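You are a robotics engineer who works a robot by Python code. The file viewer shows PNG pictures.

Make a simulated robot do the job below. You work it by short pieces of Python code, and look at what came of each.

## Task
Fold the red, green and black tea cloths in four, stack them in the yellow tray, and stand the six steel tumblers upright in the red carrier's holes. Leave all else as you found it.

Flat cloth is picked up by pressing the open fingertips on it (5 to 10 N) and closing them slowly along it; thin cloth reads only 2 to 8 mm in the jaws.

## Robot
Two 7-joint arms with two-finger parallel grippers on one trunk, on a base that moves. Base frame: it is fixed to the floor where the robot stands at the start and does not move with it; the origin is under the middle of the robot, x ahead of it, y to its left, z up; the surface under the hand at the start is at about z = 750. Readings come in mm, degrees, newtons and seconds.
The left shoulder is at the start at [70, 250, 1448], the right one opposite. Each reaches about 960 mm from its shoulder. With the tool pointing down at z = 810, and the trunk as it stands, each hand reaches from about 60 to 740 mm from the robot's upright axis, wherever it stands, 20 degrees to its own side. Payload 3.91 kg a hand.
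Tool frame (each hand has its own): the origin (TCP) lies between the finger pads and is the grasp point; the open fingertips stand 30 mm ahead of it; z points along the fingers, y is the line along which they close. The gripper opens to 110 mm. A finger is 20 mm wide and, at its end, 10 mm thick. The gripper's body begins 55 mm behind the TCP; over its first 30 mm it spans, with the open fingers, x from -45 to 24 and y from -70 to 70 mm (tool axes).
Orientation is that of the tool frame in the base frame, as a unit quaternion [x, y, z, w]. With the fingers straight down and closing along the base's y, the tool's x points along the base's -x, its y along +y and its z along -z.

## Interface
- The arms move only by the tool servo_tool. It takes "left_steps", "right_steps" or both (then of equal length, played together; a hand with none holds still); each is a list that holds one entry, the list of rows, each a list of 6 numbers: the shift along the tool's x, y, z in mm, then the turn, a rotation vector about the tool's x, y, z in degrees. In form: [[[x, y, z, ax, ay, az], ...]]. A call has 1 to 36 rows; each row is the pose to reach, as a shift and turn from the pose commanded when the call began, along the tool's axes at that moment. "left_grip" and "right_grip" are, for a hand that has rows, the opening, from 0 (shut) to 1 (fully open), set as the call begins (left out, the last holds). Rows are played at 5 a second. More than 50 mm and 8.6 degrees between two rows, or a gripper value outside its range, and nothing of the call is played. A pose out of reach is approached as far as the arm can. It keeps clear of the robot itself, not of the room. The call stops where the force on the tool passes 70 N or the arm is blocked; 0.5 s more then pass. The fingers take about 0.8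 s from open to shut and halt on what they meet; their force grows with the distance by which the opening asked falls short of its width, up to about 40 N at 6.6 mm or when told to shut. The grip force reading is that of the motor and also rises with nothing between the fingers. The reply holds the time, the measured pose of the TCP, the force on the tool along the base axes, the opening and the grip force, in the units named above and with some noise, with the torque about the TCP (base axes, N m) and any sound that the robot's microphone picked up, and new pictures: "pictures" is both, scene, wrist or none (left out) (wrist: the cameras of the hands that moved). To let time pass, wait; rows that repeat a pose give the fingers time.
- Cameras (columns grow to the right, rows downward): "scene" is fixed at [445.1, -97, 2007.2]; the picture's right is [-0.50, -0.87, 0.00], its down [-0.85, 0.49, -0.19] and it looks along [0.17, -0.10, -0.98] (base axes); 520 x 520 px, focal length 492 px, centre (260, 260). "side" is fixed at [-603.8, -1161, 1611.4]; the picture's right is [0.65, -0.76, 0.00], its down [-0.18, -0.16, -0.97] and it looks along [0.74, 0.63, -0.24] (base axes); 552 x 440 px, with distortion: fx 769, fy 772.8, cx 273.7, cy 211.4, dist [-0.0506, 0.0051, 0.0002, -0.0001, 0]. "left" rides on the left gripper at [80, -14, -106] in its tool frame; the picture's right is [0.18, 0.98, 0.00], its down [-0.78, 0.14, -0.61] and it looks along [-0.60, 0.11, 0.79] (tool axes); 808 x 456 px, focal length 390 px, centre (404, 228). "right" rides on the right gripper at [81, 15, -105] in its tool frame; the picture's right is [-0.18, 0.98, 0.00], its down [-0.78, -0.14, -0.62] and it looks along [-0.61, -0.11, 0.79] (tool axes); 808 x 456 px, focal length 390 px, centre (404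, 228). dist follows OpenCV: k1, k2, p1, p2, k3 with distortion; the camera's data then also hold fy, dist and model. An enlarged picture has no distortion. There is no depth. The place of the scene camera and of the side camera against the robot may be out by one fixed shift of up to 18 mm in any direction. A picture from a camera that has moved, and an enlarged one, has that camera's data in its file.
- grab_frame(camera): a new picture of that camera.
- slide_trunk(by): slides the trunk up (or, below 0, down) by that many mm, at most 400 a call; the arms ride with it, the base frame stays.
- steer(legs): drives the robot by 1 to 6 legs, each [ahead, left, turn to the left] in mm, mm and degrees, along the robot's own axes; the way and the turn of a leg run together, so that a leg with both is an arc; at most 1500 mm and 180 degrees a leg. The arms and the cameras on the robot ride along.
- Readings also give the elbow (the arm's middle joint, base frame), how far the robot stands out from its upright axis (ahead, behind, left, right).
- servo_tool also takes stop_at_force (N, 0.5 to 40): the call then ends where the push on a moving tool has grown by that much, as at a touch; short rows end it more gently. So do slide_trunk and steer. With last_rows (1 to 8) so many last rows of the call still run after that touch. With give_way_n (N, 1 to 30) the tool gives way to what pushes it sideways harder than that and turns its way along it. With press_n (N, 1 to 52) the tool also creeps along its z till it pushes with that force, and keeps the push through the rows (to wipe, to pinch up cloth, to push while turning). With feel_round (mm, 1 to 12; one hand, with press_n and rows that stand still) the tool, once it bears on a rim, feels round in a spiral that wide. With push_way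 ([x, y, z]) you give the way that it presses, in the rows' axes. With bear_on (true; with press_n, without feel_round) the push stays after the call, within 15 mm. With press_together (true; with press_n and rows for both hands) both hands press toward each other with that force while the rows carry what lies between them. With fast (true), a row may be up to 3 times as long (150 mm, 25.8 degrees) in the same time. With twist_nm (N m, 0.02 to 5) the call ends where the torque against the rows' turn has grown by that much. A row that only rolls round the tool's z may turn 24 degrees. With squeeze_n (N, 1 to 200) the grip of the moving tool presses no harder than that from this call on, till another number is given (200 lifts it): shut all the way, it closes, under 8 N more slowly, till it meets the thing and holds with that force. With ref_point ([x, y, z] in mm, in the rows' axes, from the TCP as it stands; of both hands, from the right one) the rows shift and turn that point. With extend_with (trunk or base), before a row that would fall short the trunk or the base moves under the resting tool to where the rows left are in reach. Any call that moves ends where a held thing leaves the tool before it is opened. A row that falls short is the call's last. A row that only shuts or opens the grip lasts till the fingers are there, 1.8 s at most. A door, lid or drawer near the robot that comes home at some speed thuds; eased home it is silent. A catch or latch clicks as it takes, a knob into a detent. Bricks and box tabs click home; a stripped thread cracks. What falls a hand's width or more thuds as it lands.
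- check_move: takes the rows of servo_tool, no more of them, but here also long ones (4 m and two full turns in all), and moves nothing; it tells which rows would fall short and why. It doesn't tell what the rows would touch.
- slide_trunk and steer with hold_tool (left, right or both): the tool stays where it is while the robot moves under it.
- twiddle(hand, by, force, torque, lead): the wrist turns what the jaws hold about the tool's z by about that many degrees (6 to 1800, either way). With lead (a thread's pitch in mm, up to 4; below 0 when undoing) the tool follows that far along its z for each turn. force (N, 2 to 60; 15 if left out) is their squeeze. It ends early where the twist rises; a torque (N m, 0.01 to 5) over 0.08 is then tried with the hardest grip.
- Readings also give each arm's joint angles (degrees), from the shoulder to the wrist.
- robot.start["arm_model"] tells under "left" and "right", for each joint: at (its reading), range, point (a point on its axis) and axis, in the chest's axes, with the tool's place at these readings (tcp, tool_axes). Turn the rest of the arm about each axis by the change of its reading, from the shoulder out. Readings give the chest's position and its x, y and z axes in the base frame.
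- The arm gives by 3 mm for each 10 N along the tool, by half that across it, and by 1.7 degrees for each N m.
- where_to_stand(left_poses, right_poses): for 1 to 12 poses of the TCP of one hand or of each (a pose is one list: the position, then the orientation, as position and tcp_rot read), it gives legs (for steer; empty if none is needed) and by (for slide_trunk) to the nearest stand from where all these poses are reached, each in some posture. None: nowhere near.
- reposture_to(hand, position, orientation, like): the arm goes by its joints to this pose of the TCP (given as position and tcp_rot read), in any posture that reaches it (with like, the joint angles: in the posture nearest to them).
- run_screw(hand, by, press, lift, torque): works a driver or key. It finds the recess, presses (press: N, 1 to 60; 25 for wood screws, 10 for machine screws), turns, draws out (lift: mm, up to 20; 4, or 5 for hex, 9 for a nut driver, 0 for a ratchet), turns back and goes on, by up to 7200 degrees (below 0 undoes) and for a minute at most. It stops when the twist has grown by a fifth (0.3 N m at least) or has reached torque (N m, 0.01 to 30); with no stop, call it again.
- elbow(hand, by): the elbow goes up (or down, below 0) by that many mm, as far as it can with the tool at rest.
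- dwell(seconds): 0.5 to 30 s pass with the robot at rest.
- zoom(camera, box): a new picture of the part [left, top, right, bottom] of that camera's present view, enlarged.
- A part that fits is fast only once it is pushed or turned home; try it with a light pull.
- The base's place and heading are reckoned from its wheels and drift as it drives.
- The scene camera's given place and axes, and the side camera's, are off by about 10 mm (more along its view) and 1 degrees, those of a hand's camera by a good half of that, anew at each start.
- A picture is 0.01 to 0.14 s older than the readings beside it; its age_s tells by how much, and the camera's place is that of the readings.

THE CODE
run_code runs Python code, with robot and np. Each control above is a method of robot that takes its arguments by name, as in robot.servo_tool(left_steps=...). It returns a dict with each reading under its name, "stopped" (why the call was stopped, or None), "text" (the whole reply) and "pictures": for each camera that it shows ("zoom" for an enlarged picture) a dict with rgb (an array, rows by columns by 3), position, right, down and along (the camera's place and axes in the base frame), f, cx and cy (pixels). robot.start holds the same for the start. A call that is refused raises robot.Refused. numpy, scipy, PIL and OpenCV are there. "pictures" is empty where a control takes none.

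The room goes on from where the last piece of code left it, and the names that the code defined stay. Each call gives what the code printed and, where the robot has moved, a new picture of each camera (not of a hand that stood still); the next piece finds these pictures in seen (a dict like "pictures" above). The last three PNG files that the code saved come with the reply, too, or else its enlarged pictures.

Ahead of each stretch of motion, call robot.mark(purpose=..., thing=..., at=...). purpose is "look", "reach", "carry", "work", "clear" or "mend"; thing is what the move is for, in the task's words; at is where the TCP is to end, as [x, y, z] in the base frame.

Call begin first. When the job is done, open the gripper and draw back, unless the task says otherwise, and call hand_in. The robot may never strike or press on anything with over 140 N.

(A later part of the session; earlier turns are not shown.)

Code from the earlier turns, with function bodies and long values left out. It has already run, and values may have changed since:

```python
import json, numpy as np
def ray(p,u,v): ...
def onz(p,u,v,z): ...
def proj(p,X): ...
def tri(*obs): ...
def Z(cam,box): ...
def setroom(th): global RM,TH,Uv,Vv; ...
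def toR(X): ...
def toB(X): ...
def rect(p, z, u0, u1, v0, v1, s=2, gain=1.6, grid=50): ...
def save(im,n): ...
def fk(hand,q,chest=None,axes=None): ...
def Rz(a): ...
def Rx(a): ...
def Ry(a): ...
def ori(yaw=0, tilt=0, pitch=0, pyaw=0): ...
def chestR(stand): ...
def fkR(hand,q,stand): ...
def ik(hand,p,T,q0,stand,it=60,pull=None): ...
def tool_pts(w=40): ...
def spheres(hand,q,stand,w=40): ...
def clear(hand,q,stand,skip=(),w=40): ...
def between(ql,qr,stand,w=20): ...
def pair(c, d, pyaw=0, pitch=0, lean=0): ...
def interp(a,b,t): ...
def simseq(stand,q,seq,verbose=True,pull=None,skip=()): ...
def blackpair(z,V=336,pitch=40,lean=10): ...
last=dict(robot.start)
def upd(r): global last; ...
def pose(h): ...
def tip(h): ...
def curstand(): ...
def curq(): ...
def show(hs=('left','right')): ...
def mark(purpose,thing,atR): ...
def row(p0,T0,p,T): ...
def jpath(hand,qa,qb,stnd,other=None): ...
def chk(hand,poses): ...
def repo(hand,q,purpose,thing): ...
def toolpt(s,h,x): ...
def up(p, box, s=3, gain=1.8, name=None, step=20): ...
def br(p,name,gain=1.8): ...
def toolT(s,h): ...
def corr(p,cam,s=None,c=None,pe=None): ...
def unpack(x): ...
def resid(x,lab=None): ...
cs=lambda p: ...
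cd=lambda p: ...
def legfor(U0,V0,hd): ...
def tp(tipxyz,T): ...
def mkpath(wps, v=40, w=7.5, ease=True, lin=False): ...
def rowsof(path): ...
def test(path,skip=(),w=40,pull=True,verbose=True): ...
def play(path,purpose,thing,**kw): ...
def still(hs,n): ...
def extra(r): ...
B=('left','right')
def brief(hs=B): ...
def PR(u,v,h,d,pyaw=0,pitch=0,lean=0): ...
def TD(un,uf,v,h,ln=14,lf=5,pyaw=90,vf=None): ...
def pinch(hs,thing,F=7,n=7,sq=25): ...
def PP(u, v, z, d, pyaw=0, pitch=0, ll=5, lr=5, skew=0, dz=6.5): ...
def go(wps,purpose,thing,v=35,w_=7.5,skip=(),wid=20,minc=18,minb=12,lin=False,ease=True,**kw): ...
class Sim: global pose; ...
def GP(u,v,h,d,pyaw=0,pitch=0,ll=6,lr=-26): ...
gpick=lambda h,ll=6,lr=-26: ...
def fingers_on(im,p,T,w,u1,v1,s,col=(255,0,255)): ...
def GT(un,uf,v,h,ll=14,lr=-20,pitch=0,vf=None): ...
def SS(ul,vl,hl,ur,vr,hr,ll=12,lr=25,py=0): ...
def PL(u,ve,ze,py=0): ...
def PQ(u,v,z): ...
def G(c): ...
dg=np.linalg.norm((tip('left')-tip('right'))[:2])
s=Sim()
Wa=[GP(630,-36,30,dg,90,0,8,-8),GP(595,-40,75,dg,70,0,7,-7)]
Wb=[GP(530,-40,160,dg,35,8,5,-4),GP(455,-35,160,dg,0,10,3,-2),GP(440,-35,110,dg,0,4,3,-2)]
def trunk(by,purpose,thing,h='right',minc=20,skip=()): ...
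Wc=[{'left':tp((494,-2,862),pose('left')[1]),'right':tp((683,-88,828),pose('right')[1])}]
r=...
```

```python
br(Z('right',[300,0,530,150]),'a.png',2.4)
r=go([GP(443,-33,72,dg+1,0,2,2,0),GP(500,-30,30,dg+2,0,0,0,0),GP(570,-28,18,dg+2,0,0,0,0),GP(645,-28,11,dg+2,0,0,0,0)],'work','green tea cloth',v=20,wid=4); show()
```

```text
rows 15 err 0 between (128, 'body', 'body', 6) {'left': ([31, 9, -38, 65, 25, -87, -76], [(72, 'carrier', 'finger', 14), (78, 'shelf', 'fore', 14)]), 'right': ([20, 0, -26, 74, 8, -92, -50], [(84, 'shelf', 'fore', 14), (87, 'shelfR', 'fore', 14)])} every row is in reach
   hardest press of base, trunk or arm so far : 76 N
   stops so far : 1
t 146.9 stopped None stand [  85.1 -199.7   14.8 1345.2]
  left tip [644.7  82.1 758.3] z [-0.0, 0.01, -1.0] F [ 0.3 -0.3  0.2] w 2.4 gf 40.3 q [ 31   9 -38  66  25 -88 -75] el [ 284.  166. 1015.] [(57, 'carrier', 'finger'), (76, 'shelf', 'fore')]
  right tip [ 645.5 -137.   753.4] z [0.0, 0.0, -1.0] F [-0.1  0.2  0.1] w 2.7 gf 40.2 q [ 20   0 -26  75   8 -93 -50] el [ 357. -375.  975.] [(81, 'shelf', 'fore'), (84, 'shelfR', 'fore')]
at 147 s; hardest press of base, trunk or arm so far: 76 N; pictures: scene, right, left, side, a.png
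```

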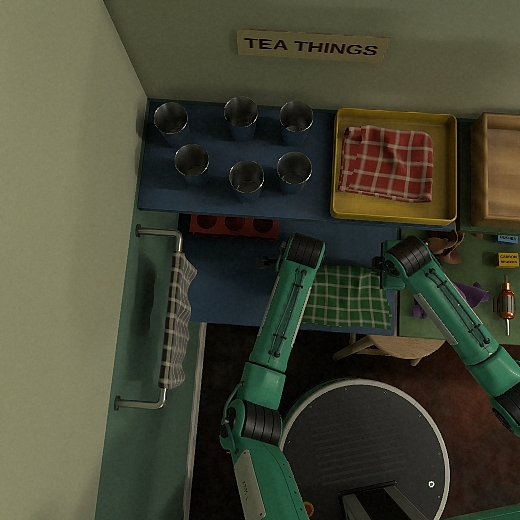

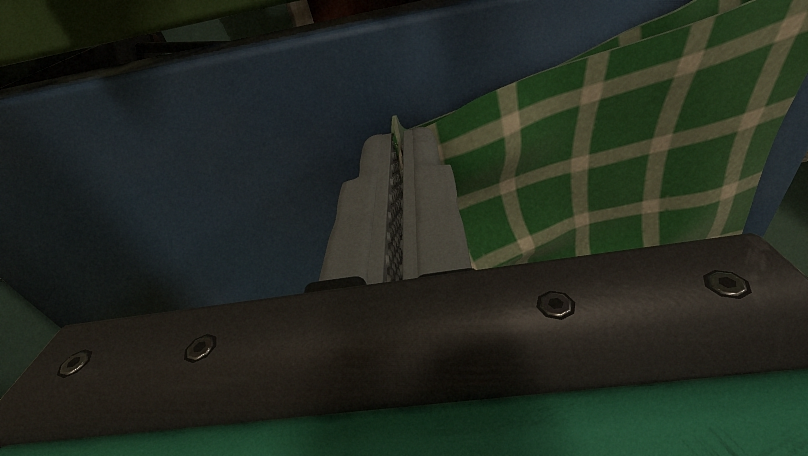

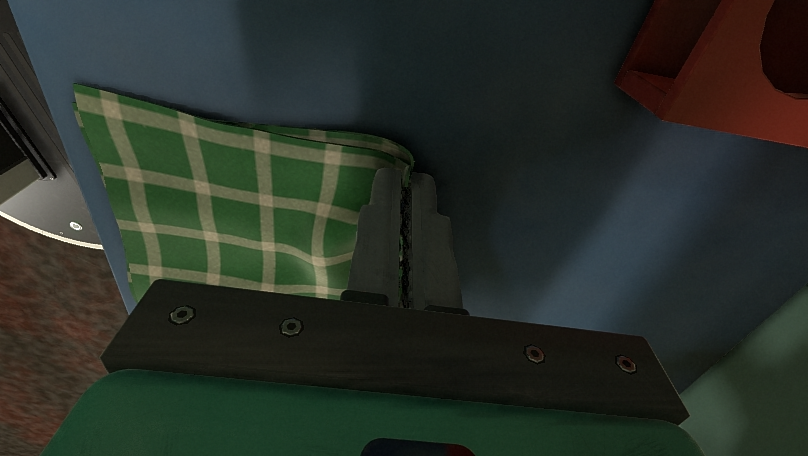

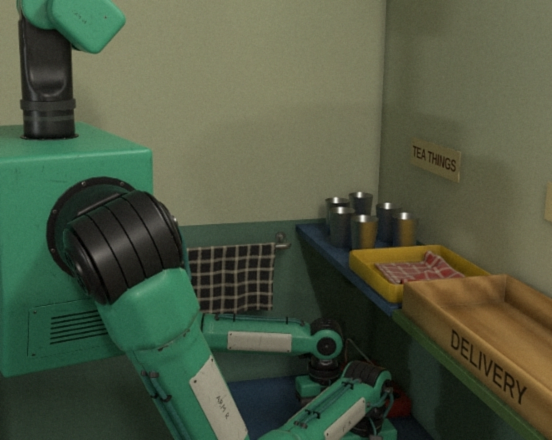

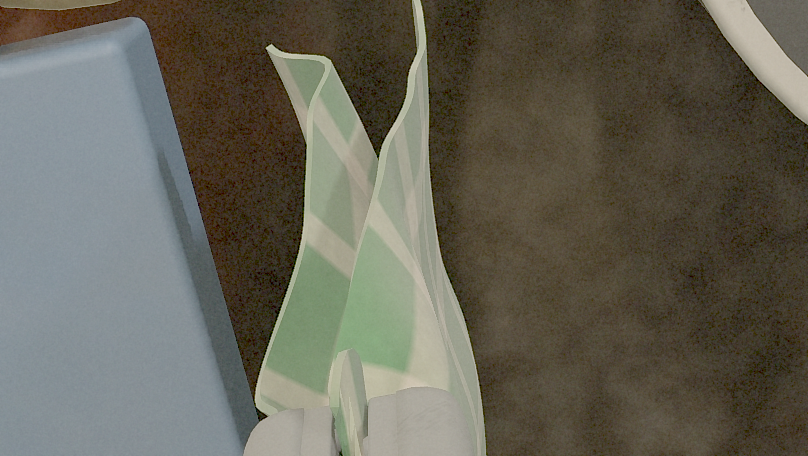

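```python
def extra(r):
    for k in r:
        if k not in robot.start and k!='pictures' and 'joints allow' not in k and 'so far' not in k: print('  ',k,':',r[k])
r=go([GP(654,-28,7,dg+2,0,0,0,0)],'work','green tea cloth',v=10,wid=4)
r=go([GP(656,-28,8,dg+2,0,0,0,0),GP(675,-28,13,dg+2,0,0,0,0),GP(682,-28,24,dg+2,0,2,0,0),GP(668,-28,42,dg,4,3,0,0)],'clear','green tea cloth',v=11,wid=36,left_grip=0.33,right_grip=0.33)
zz=cs(Z('scene',[270,235,410,345])); save(rect(zz,745,470,700,-190,130,s=2.5,grid=25),'b.png')
r=go([PR(635,-28,45,195,32,0,4),PR(605,-28,38,150,65,0,8),TD(535,655,-28,20,12,6)],'reach','green tea cloth',wid=44,left_grip=0.4,right_grip=0.4); show()
```

```text
rows 1 err 0 between (129, 'body', 'body', 0) {'left': ([33, 8, -39, 63, 26, -86, -76], [(65, 'carrier', 'finger', 0), (74, 'handle', 'body', 0)]), 'right': ([21, 0, -26, 72, 9, -92, -51], [(87, 'shelf', 'fore', 0), (89, 'table', 'body', 0)])} every row is in reach
rows 7 err 0 between (126, 'body', 'body', 6) {'left': ([32, 9, -37, 70, 24, -89, -71], [(43, 'carrier', 'finger', 2), (54, 'handle', 'body', 2)]), 'right': ([23, 1, -27, 76, 9, -94, -54], [(51, 'shelf', 'fore', 6), (56, 'shelfR', 'fore', 6)])} every row is in reach
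rows 13 err 0 between (56, 'fore', 'fore', 12) {'left': ([1, -5, -23, 95, -6, -87, 8], [(51, 'shelf', 'fore', 0), (59, 'carrier', 'finger', 0)]), 'right': ([38, -4, -47, 52, 30, -87, -127], [(47, 'shelf', 'fore', 4), (48, 'shelfR', 'fore', 4)])} every row is in reach
t 152.5 stopped None stand [  84.9 -200.3   14.8 1345.4]
  left tip [535.2 -28.  768.4] z [0.21, 0.0, -0.98] F [ 0.   0.6 -0.3] w 43.5 gf 0.1 q [  1  -6 -22  96  -7 -86   6] el [119.  15. 949.] [(106, 'table', 'body'), (169, 'shelf', 'fore')]
  right tip [654.9 -27.8 762.1] z [-0.11, -0.0, -0.99] F [-0.1  0.4  0.1] w 43.5 gf 0.1 q [  39   -4  -48   52   30  -87 -127] el [ 452. -318. 1043.] [(63, 'shelf', 'fore'), (75, 'shelfR', 'fore')]
at 152 s; hardest press of base, trunk or arm so far: 76 N; pictures: scene, right, left, side, b.png
```

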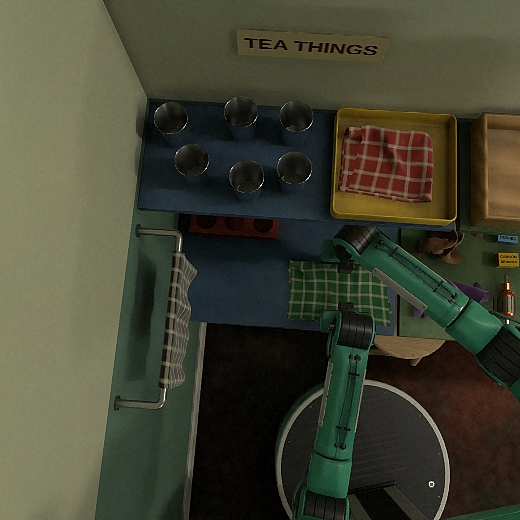

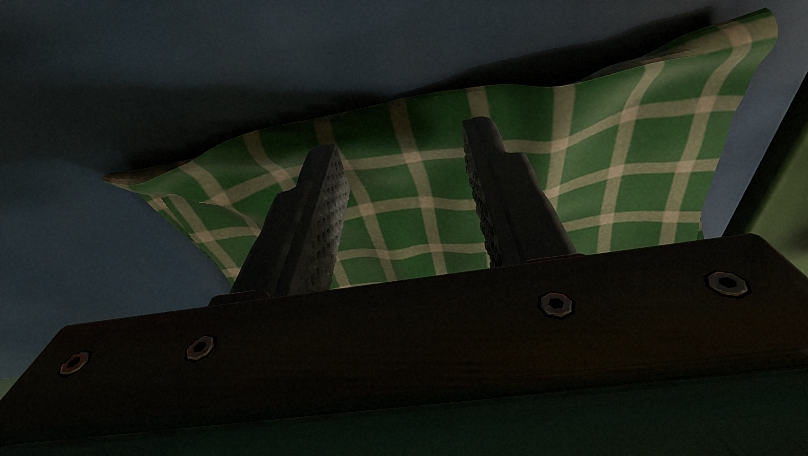

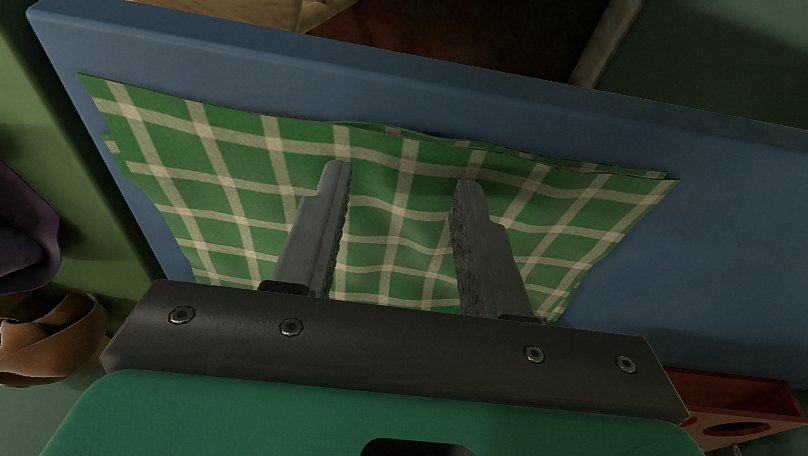

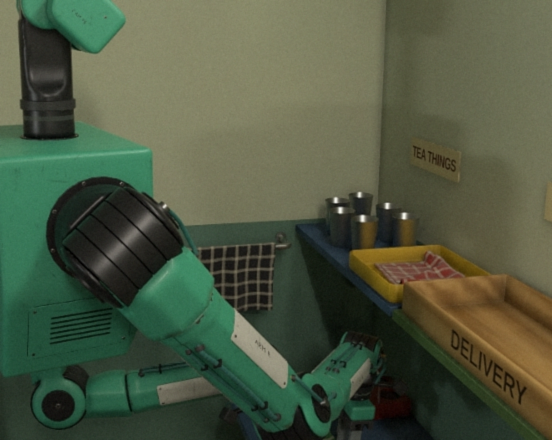

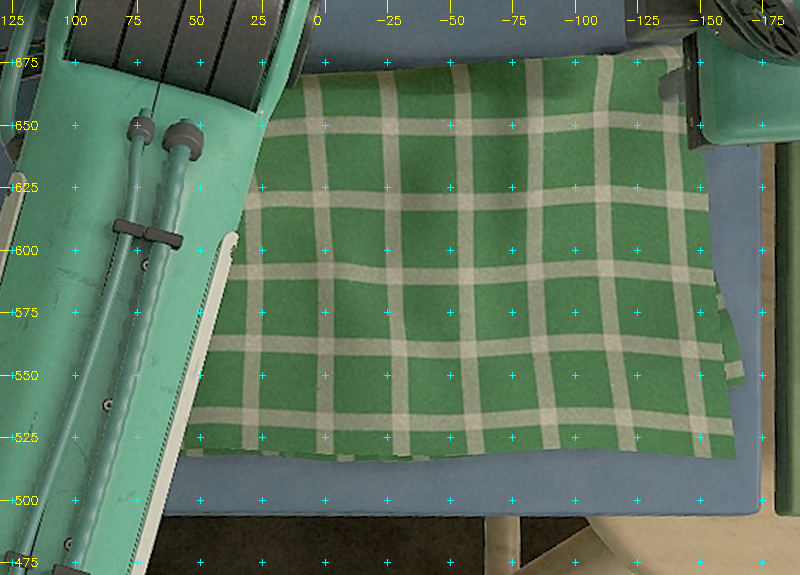

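```python
br(Z('left',[50,55,230,200]),'a.png',1.9); br(Z('left',[200,90,520,190]),'b.png',1.9); br(Z('scene',[355,285,400,330]),'c.png',1.7)
L=corr(seen['left'],'left'); Rr=corr(seen['right'],'right')
for zz in(750,753): print(zz,[toR(onz(L,u,v,zz))[:2] for u,v in((78,72),(680,180),(410,138),(101,135))])
for zz in(743,750,757): print(zz,[toR(onz(Rr,u,v,zz))[:2] for u,v in((103,177),(770,8),(400,98))])
```

```text
750 [array([ 516.4, -160.1]), array([519. ,  96.6]), array([521. , -28.4]), array([ 546.9, -163.7])]
753 [array([ 514.3, -157.6]), array([516.9,  93.6]), array([518.8, -28.6]), array([ 544.2, -161. ])]
743 [array([656.8, 101.5]), array([ 674.7, -152.3]), array([667.5, -29.5])]
750 [array([660.6,  94.3]), array([ 677.6, -146.6]), array([670.8, -30.1])]
757 [array([664.5,  87.1]), array([ 680.6, -140.9]), array([674.1, -30.6])]
at 152 s; hardest press of base, trunk or arm so far: 76 N; pictures: a.png, b.png, c.png
```

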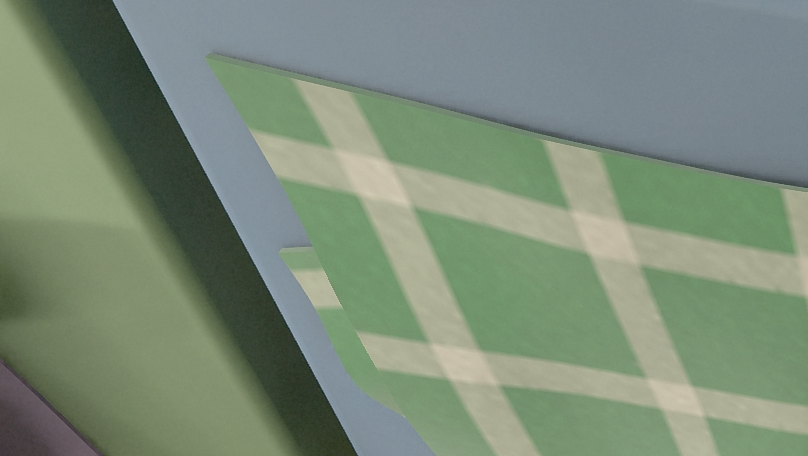

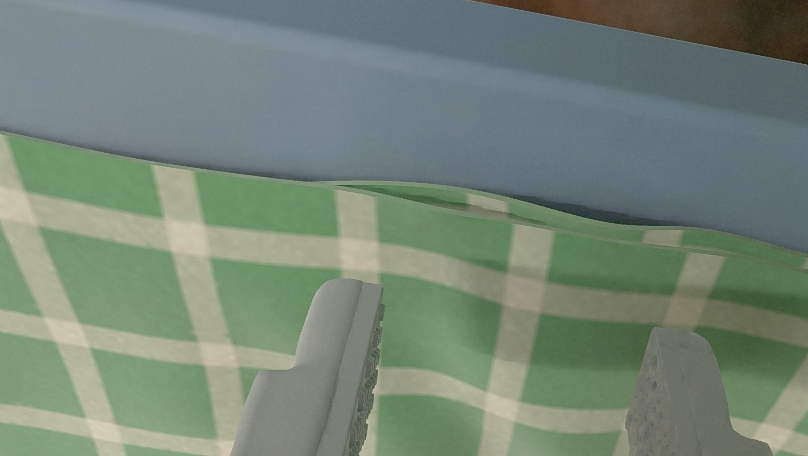

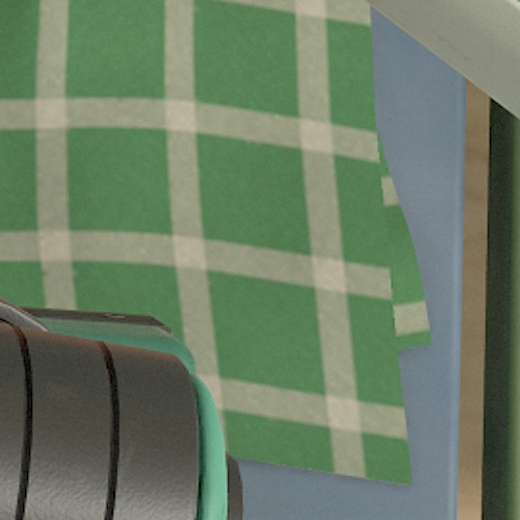

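```python
r=go([TD(533,657,-33,7,11,5,vf=-26)],'reach','green tea cloth',v=12,wid=44)
pinch(B,'green tea cloth',F=8,sq=200)
br(Z('left',[270,70,550,228]),'a.png',1.6); br(Z('right',[260,70,540,228]),'b.png',2.4); br(Z('scene',[275,235,405,345]),'c.png',1.5)
```

```text
rows 2 err 0 between (50, 'fore', 'fore', 1) {'left': ([1, -7, -22, 93, -7, -86, 7], [(91, 'table', 'body', 1), (175, 'shelf', 'fore', 1)]), 'right': ([39, -5, -48, 49, 29, -84, -127], [(70, 'shelf', 'fore', 0), (80, 'shelfR', 'fore', 0)])} every row is in reach
   l tip[534.1 -33.2 752.4] F[-1.4  0.3  8.6] w43.5 gf0.0 | r tip[656.6 -26.5 741.2] F[-1.5 -0.9  8.5] w43.9 gf0.7 None
   l tip[534.8 -33.2 752.5] F[0.1 0.7 8.2] w2.0 gf39.2 | r tip[656.5 -26.2 741.1] F[ 0.3 -0.3  7.8] w8.2 gf12.0 None
at 161 s; hardest press of base, trunk or arm so far: 76 N; pictures: scene, right, left, side, a.png, b.png, c.png
```

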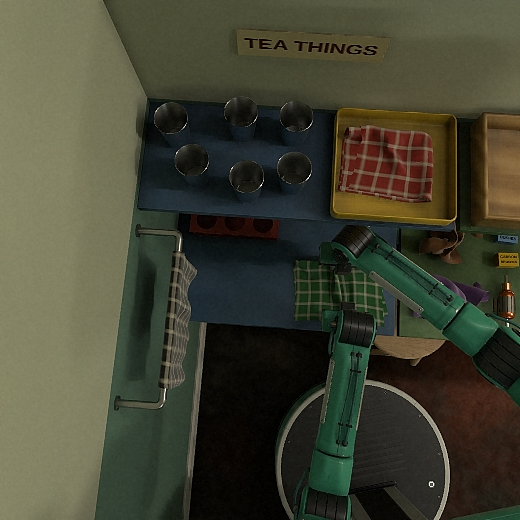

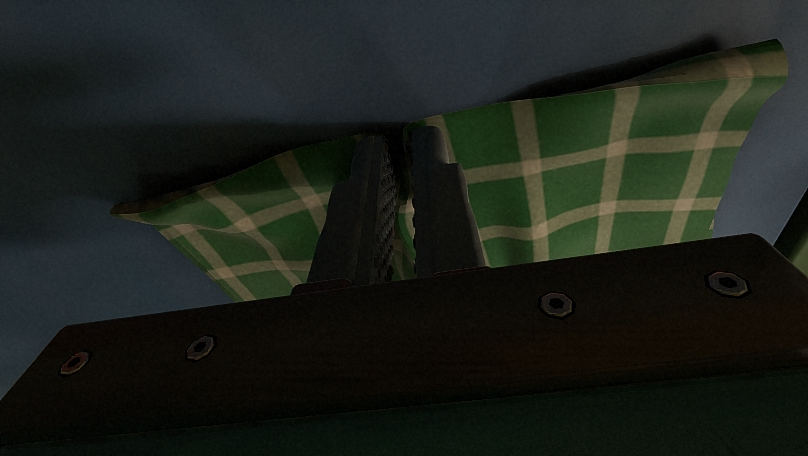

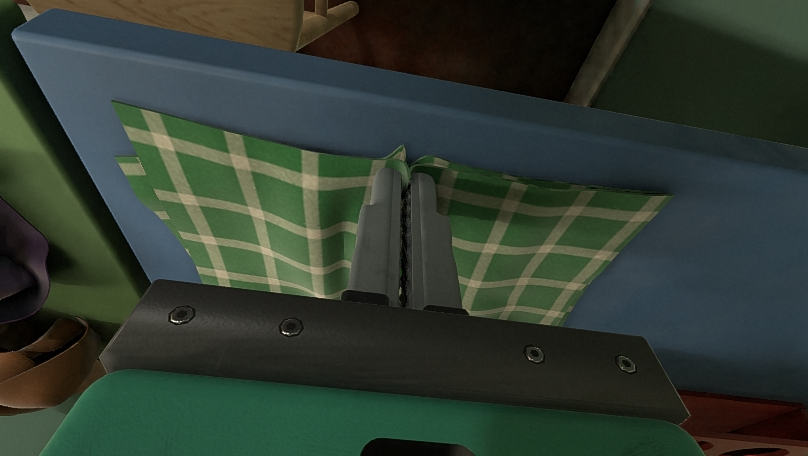

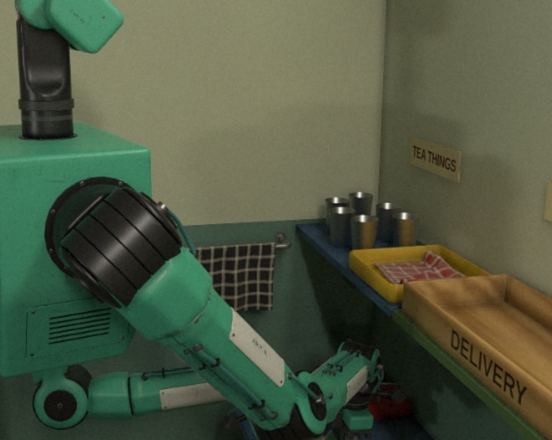

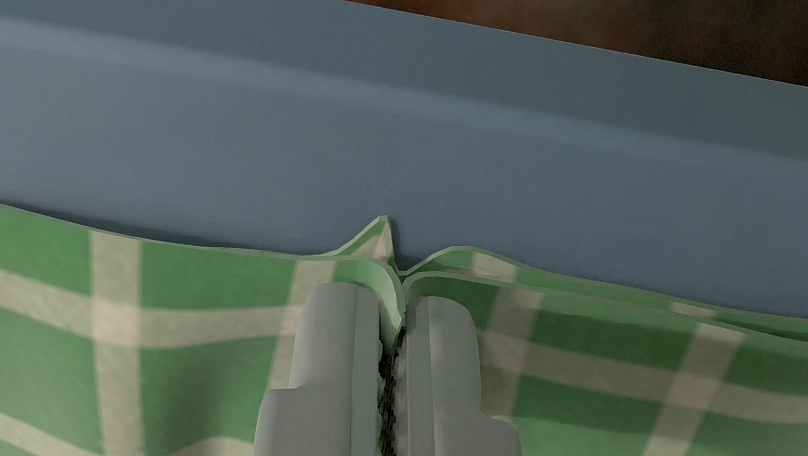

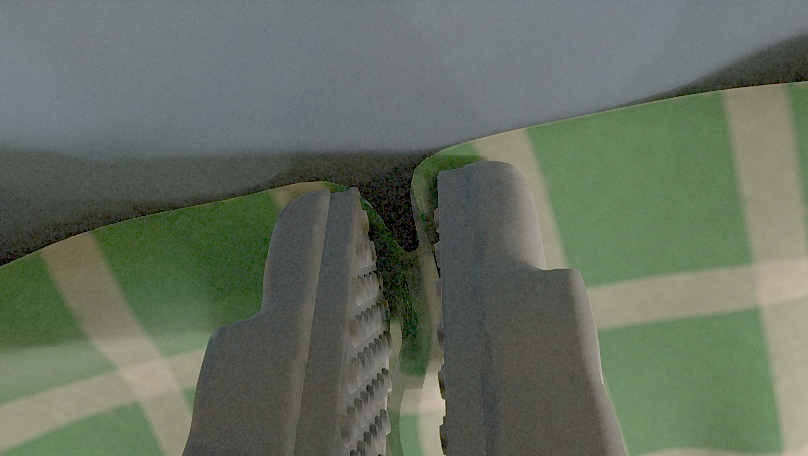

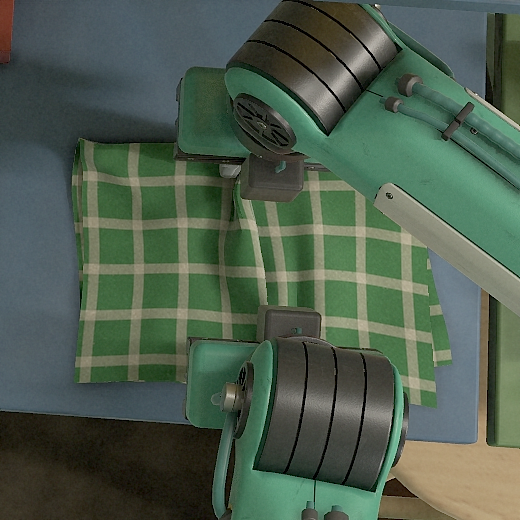

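```python
dd=np.linalg.norm((tip('left')-tip('right'))[:2]); print(dd)
r=go([PP(594,-30,750,dd,90,0,11,5,3,10),PP(588,-30,778,dd,90,0,11,4,3,9)],'work','green tea cloth',v=9,wid=8,left_grip=0,right_grip=0); brief()
br(Z('left',[230,40,590,243]),'a.png',1.7)
```

```text
121.8679508086205
rows 6 err 0 between (46, 'fore', 'fore', 0) {'left': ([1, -7, -23, 98, -8, -90, 7], [(91, 'table', 'body', 0), (174, 'shelf', 'fore', 0)]), 'right': ([38, -3, -48, 57, 29, -89, -125], [(56, 'shelf', 'fore', 5), (76, 'shelfR', 'fore', 5)])} every row is in reach
   l tip[526.9 -33.8 784.4] F[ 0.2  0.5 -0.4] w2.0 gf38.9 | r tip[648.9 -27.3 774. ] F[-0.2  0.6 -0.3] w8.2 gf11.3 None
at 163 s; hardest press of base, trunk or arm so far: 76 N; pictures: scene, right, left, side, a.png
```

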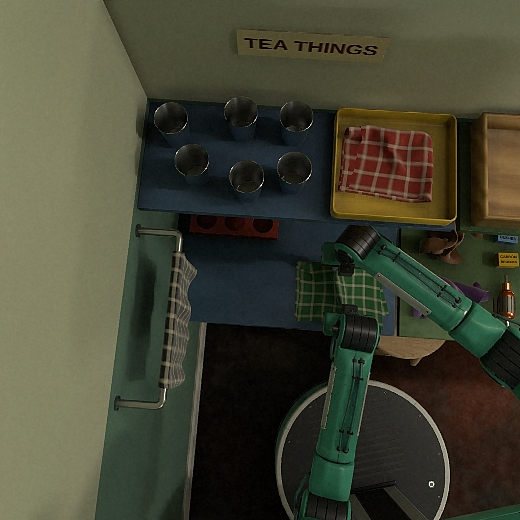

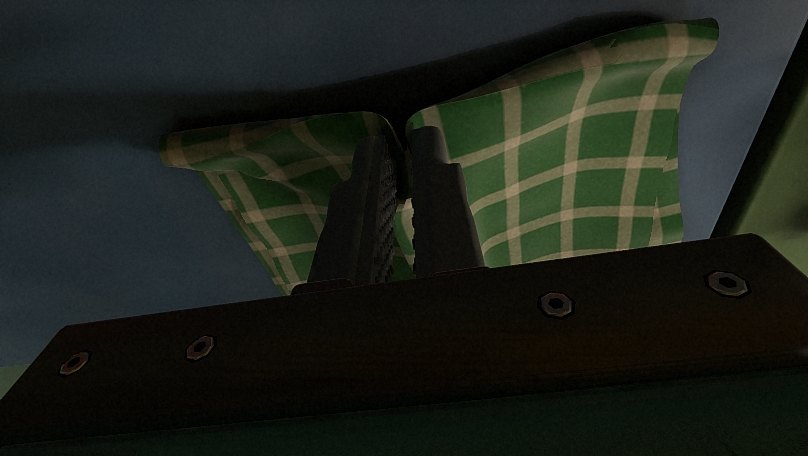

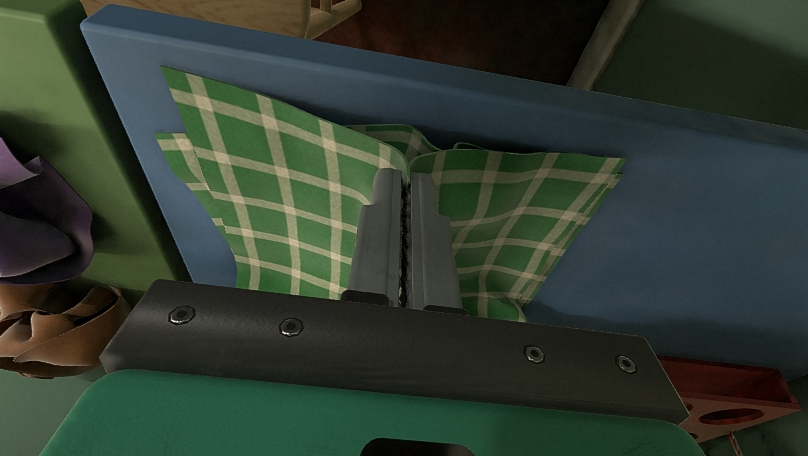

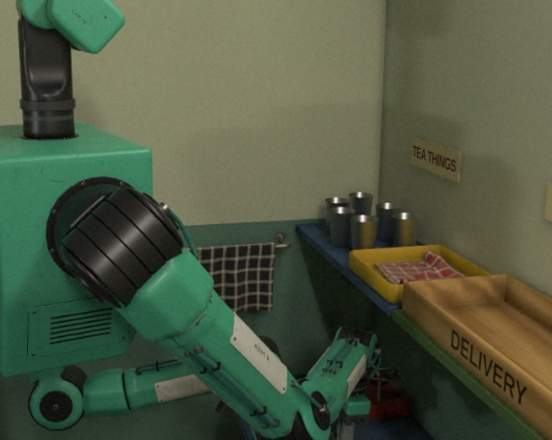

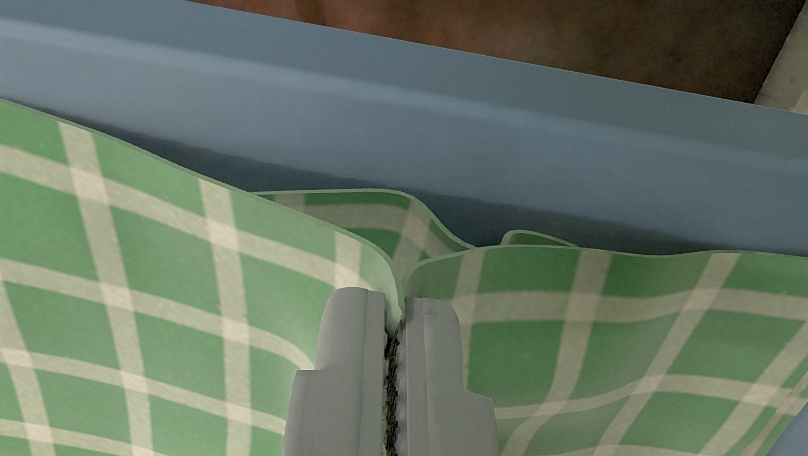

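```python
pr=pose('right')
r=go([{'left':tp((531,-32,769),ori(-90,11,0,90)),'right':tp((653,-27,757),ori(90,5,0,90))}],'mend','green tea cloth',v=10,wid=8)
mark('mend','green tea cloth',pose('left')[0]-[0,0,14])
r=upd(robot.servo_tool(**still(('left',),2),left_grip=0.44))
br(Z('left',[230,60,590,263]),'a.png',1.7)
r=go([{'left':tp((534,-30,758),ori(-90,9,0,90))}],'mend','green tea cloth',v=8,wid=48); brief()
br(Z('left',[230,60,590,263]),'b.png',1.7)
```

```text
rows 2 err 0 between (50, 'fore', 'fore', 1) {'left': ([1, -7, -22, 95, -7, -88, 7], [(104, 'table', 'body', 1), (170, 'shelf', 'fore', 1)]), 'right': ([38, -4, -48, 52, 29, -86, -126], [(65, 'shelf', 'fore', 0), (79, 'shelfR', 'fore', 0)])} every row is in reach
rows 2 err 0 between (42, 'fore', 'fore', 1) {'left': ([2, -7, -22, 92, -7, -88, 7], [(95, 'table', 'body', 1), (166, 'shelf', 'fore', 1)])} every row is in reach
   l tip[535.2 -30.  758.2] F[-0.1  0.4 -0.1] w48.3 gf0.1 | r tip[652.3 -26.8 757.2] F[-0.3  0.6  0.1] w8.2 gf11.2 None
at 165 s; hardest press of base, trunk or arm so far: 76 N; pictures: scene, right, left, side, a.png, b.png
```

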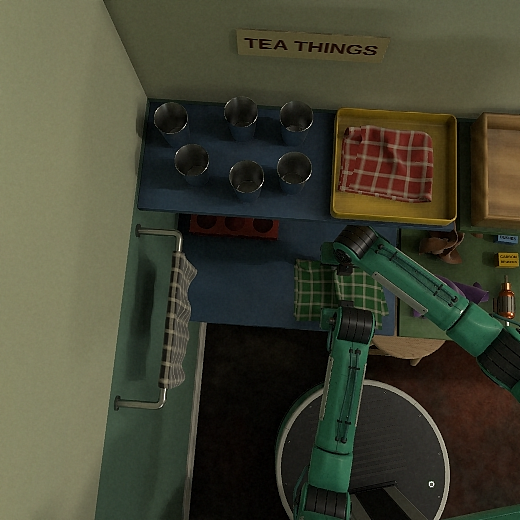

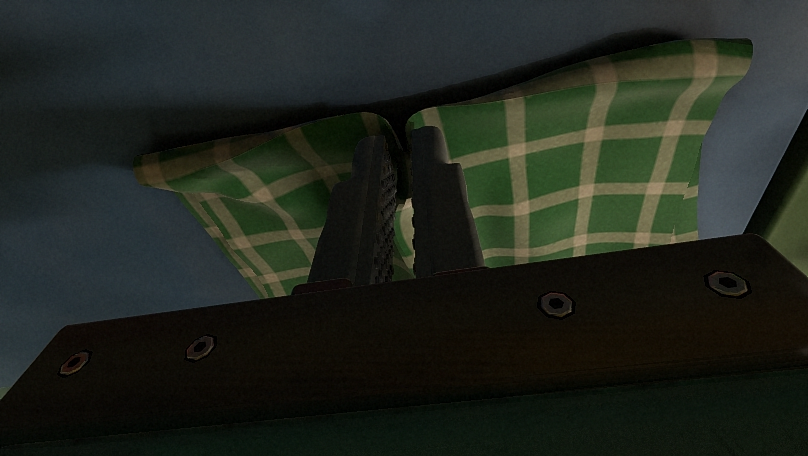

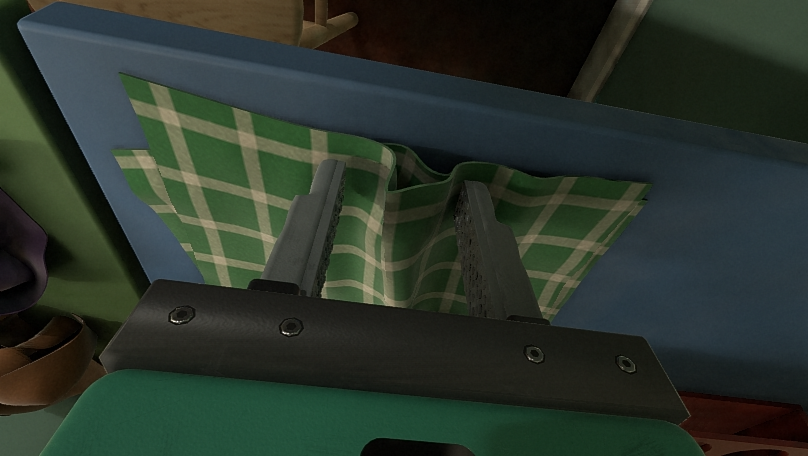

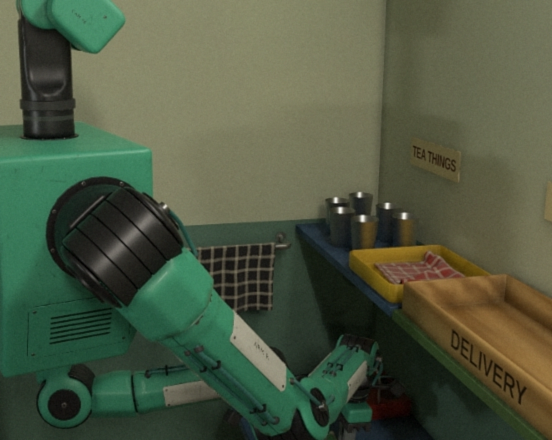

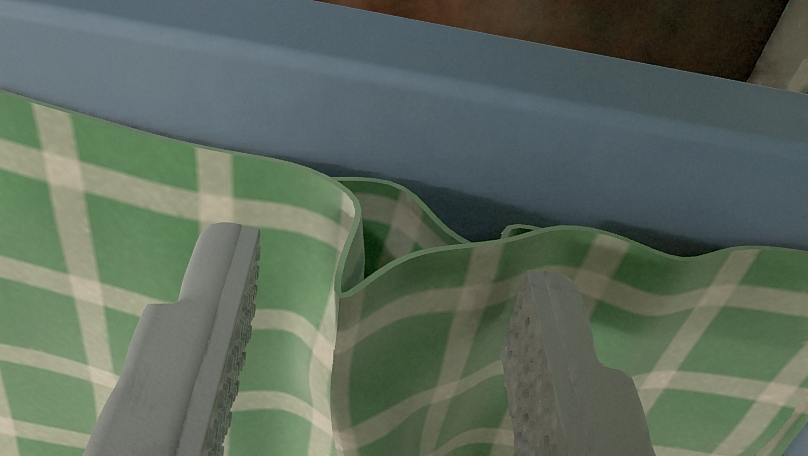

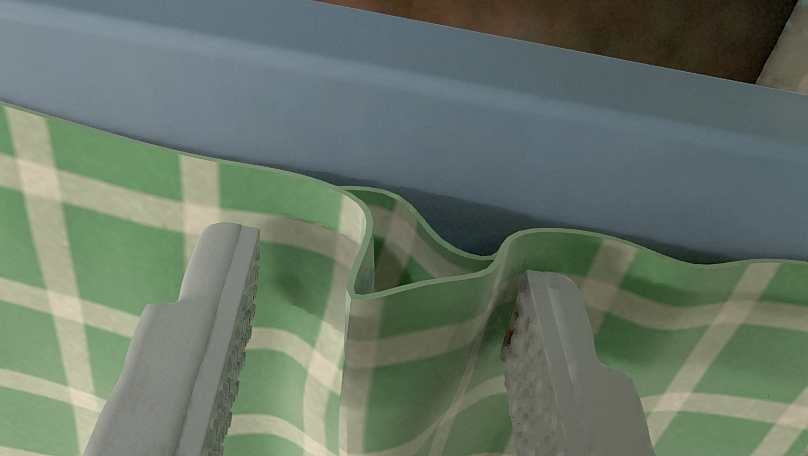

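```python
r=go([{'left':tp((538,-25,756),ori(-90,9,0,90))}],'mend','green tea cloth',v=8,wid=48)
pinch(('left',),'green tea cloth',F=7,n=5,sq=200)
br(Z('left',[270,70,550,228]),'a.png',1.6)
```

```text
rows 1 err 0 between (42, 'fore', 'fore', 0) {'left': ([3, -7, -21, 91, -6, -88, 6], [(93, 'table', 'body', 0), (164, 'shelf', 'fore', 0)])} every row is in reach
   l tip[538.4 -25.3 752.4] F[-0.8  0.6  6. ] w48.3 gf0.1 None
   l tip[539.3 -25.7 752.7] F[-0.5  0.2  8.3] w3.7 gf40.0 None
at 170 s; hardest press of base, trunk or arm so far: 76 N; pictures: scene, left, side, a.png
```

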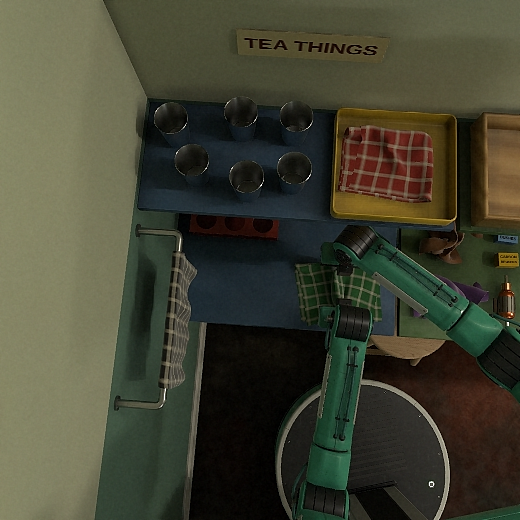

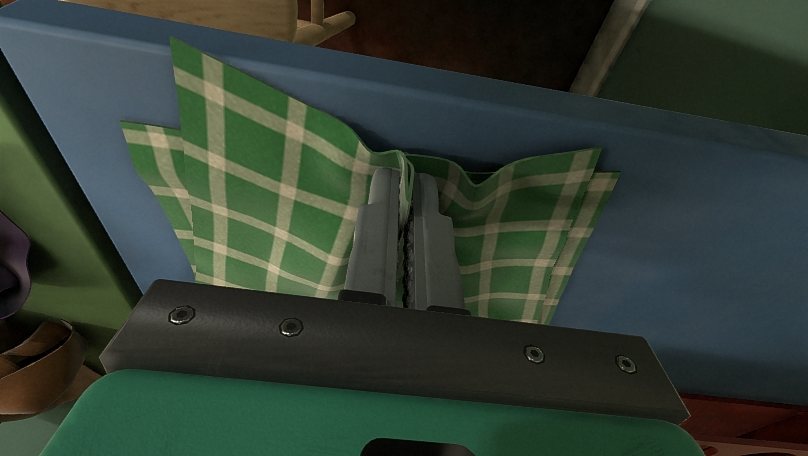

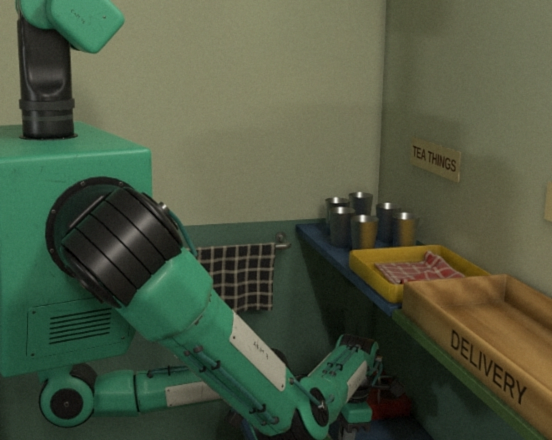

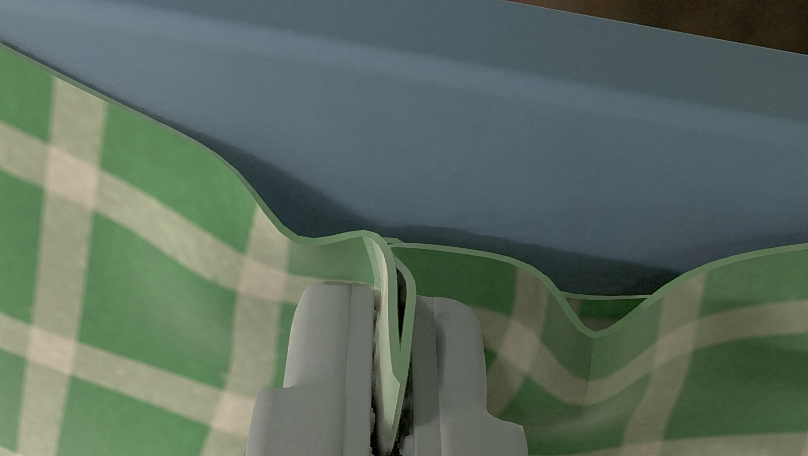

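```python
dd=114.
r=go([PP(585,-27,790,dd,90,0,10,3,0,7),PP(548,-30,850,dd,80,2,10,0,0,7),PP(545,-42,900,dd,45,12,7,2,0,7),PP(572,-55,935,dd,0,26,4,4,0,6)],'work','green tea cloth',v=22,w_=7,wid=8,left_grip=0,right_grip=0); show()
br(Z('left',[180,0,580,320]),'a.png',1.8); br(Z('side',[260,350,380,440]),'b.png',1.8)
```

```text
rows 19 err 0 between (35, 'body', 'body', 7) {'left': ([19, 18, -40, 116, 18, -93, -59], [(88, 'shelf', 'body', 18), (103, 'trayF', 'body', 18)]), 'right': ([9, -1, -36, 115, -13, -102, -44], [(26, 'shelf', 'fore', 4), (45, 'trayF', 'fore', 4)])} every row is in reach
t 173.9 stopped None stand [  83.9 -199.8   14.8 1344.9]
  left tip [571.4   3.  937.8] z [0.43, -0.06, -0.9] F [ 0.2  1.  -0.3] w 3.7 gf 40.5 q [ 19  18 -40 116  18 -93 -58] el [190. 204. 988.] [(90, 'shelf', 'body'), (105, 'trayF', 'body')]
  right tip [ 573.4 -111.3  935.1] z [0.43, 0.07, -0.9] F [ 0.1  0.2 -0.1] w 3.1 gf 39.9 q [   9   -1  -36  115  -13 -103  -45] el [ 284. -388.  953.] [(88, 'shelf', 'body'), (96, 'shelfR', 'body')]
at 175 s; hardest press of base, trunk or arm so far: 76 N; pictures: scene, right, left, side, a.png, b.png
```

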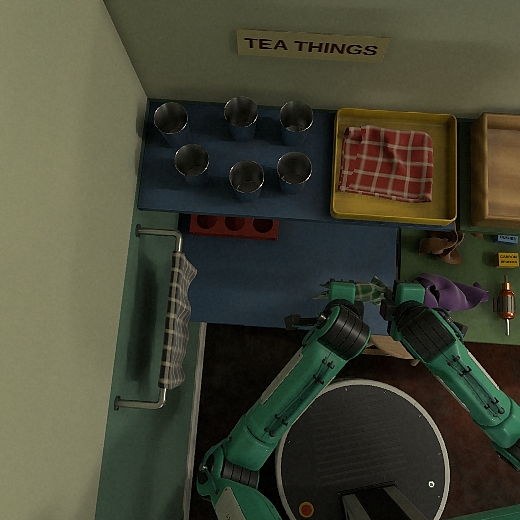

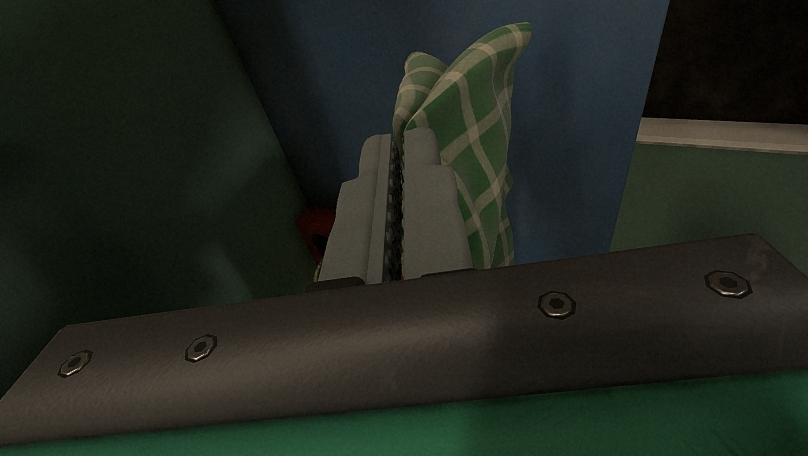

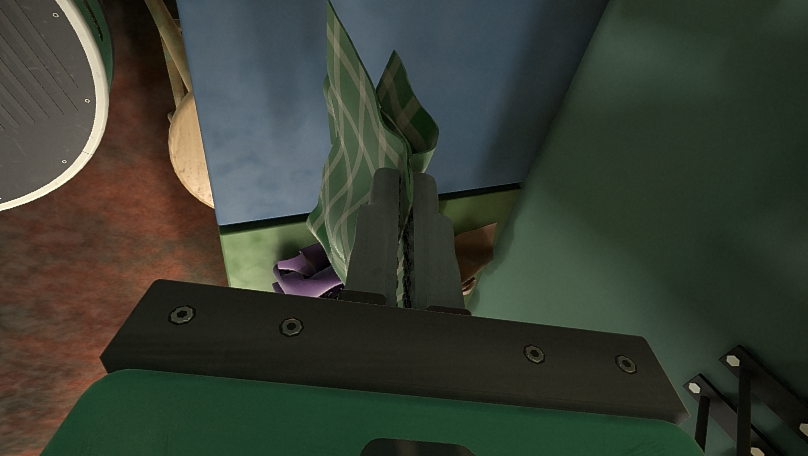

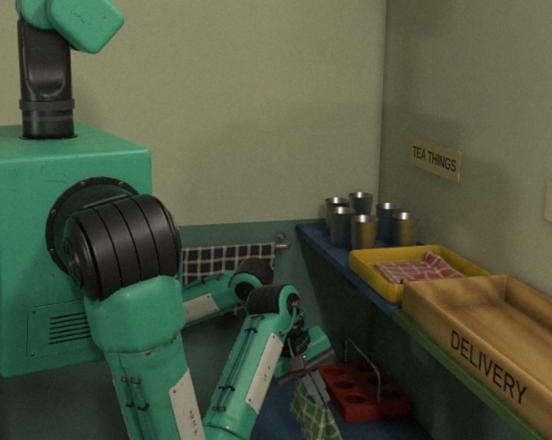

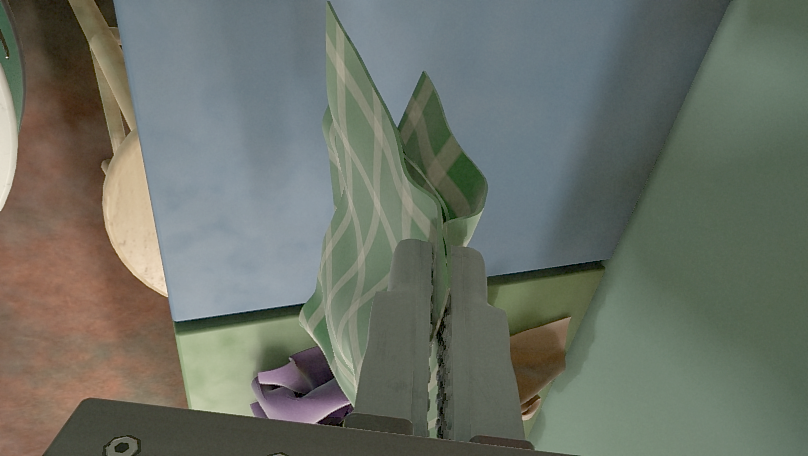

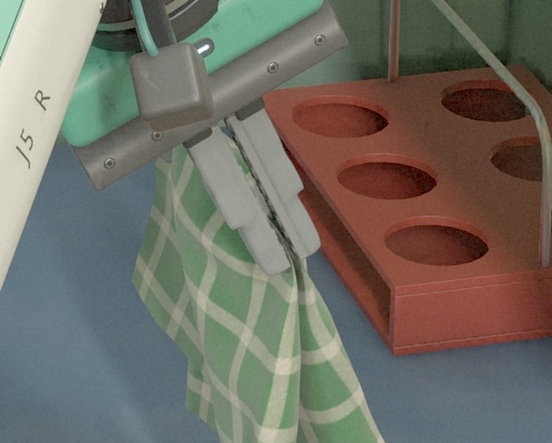

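```python
if trunk(152,'carry','green tea cloth'):
    r=go([PP(590,-53,1170,dd+1,0,30,4,4,0,6),PP(630,-52,1212,dd+2,0,30,4,4,0,7),PP(690,-52,1195,dd+3,0,27,4,4,0,8),PP(745,-52,1176,dd+3,0,21,4,4,0,8),PP(790,-52,1164,dd+3,0,15,4,4,0,8),PP(815,-52,1157,dd+3,0,12,4,4,0,8)],'carry','green tea cloth',v=19,wid=5,minc=10); show()
br(Z('side',[345,235,495,310]),'a.png',1.7)
```

```text
trunk 152 (74, 'shelf', 'body', 'right')
rows 20 err 0 between (36, 'body', 'body', 0) {'left': ([56, -3, -36, 57, 29, -94, -73], [(14, 'back', 'body', 19), (31, 'trayL', 'finger', 19)]), 'right': ([43, -8, -11, 73, -1, -104, -62], [(15, 'back', 'body', 19), (31, 'shelf', 'finger', 19)])} every row is in reach
t 182.6 stopped None stand [  87.6 -199.4   14.8 1496.7]
  left tip [ 814.1    4.8 1166.4] z [0.21, -0.07, -0.97] F [ 0.2  0.6 -0.6] w 3.7 gf 39.9 q [ 56  -1 -37  60  30 -94 -72] el [ 418.  125. 1288.] [(17, 'back', 'body'), (32, 'trayL', 'finger')]
  right tip [ 814.1 -111.9 1158.6] z [0.21, 0.07, -0.97] F [ 0.   0.1 -0.3] w 3.1 gf 39.9 q [  43   -6  -15   75    4 -105  -59] el [ 477. -309. 1220.] [(17, 'back', 'body'), (33, 'shelf', 'finger')]
at 183 s; hardest press of base, trunk or arm so far: 76 N; pictures: scene, right, left, side, a.png
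```

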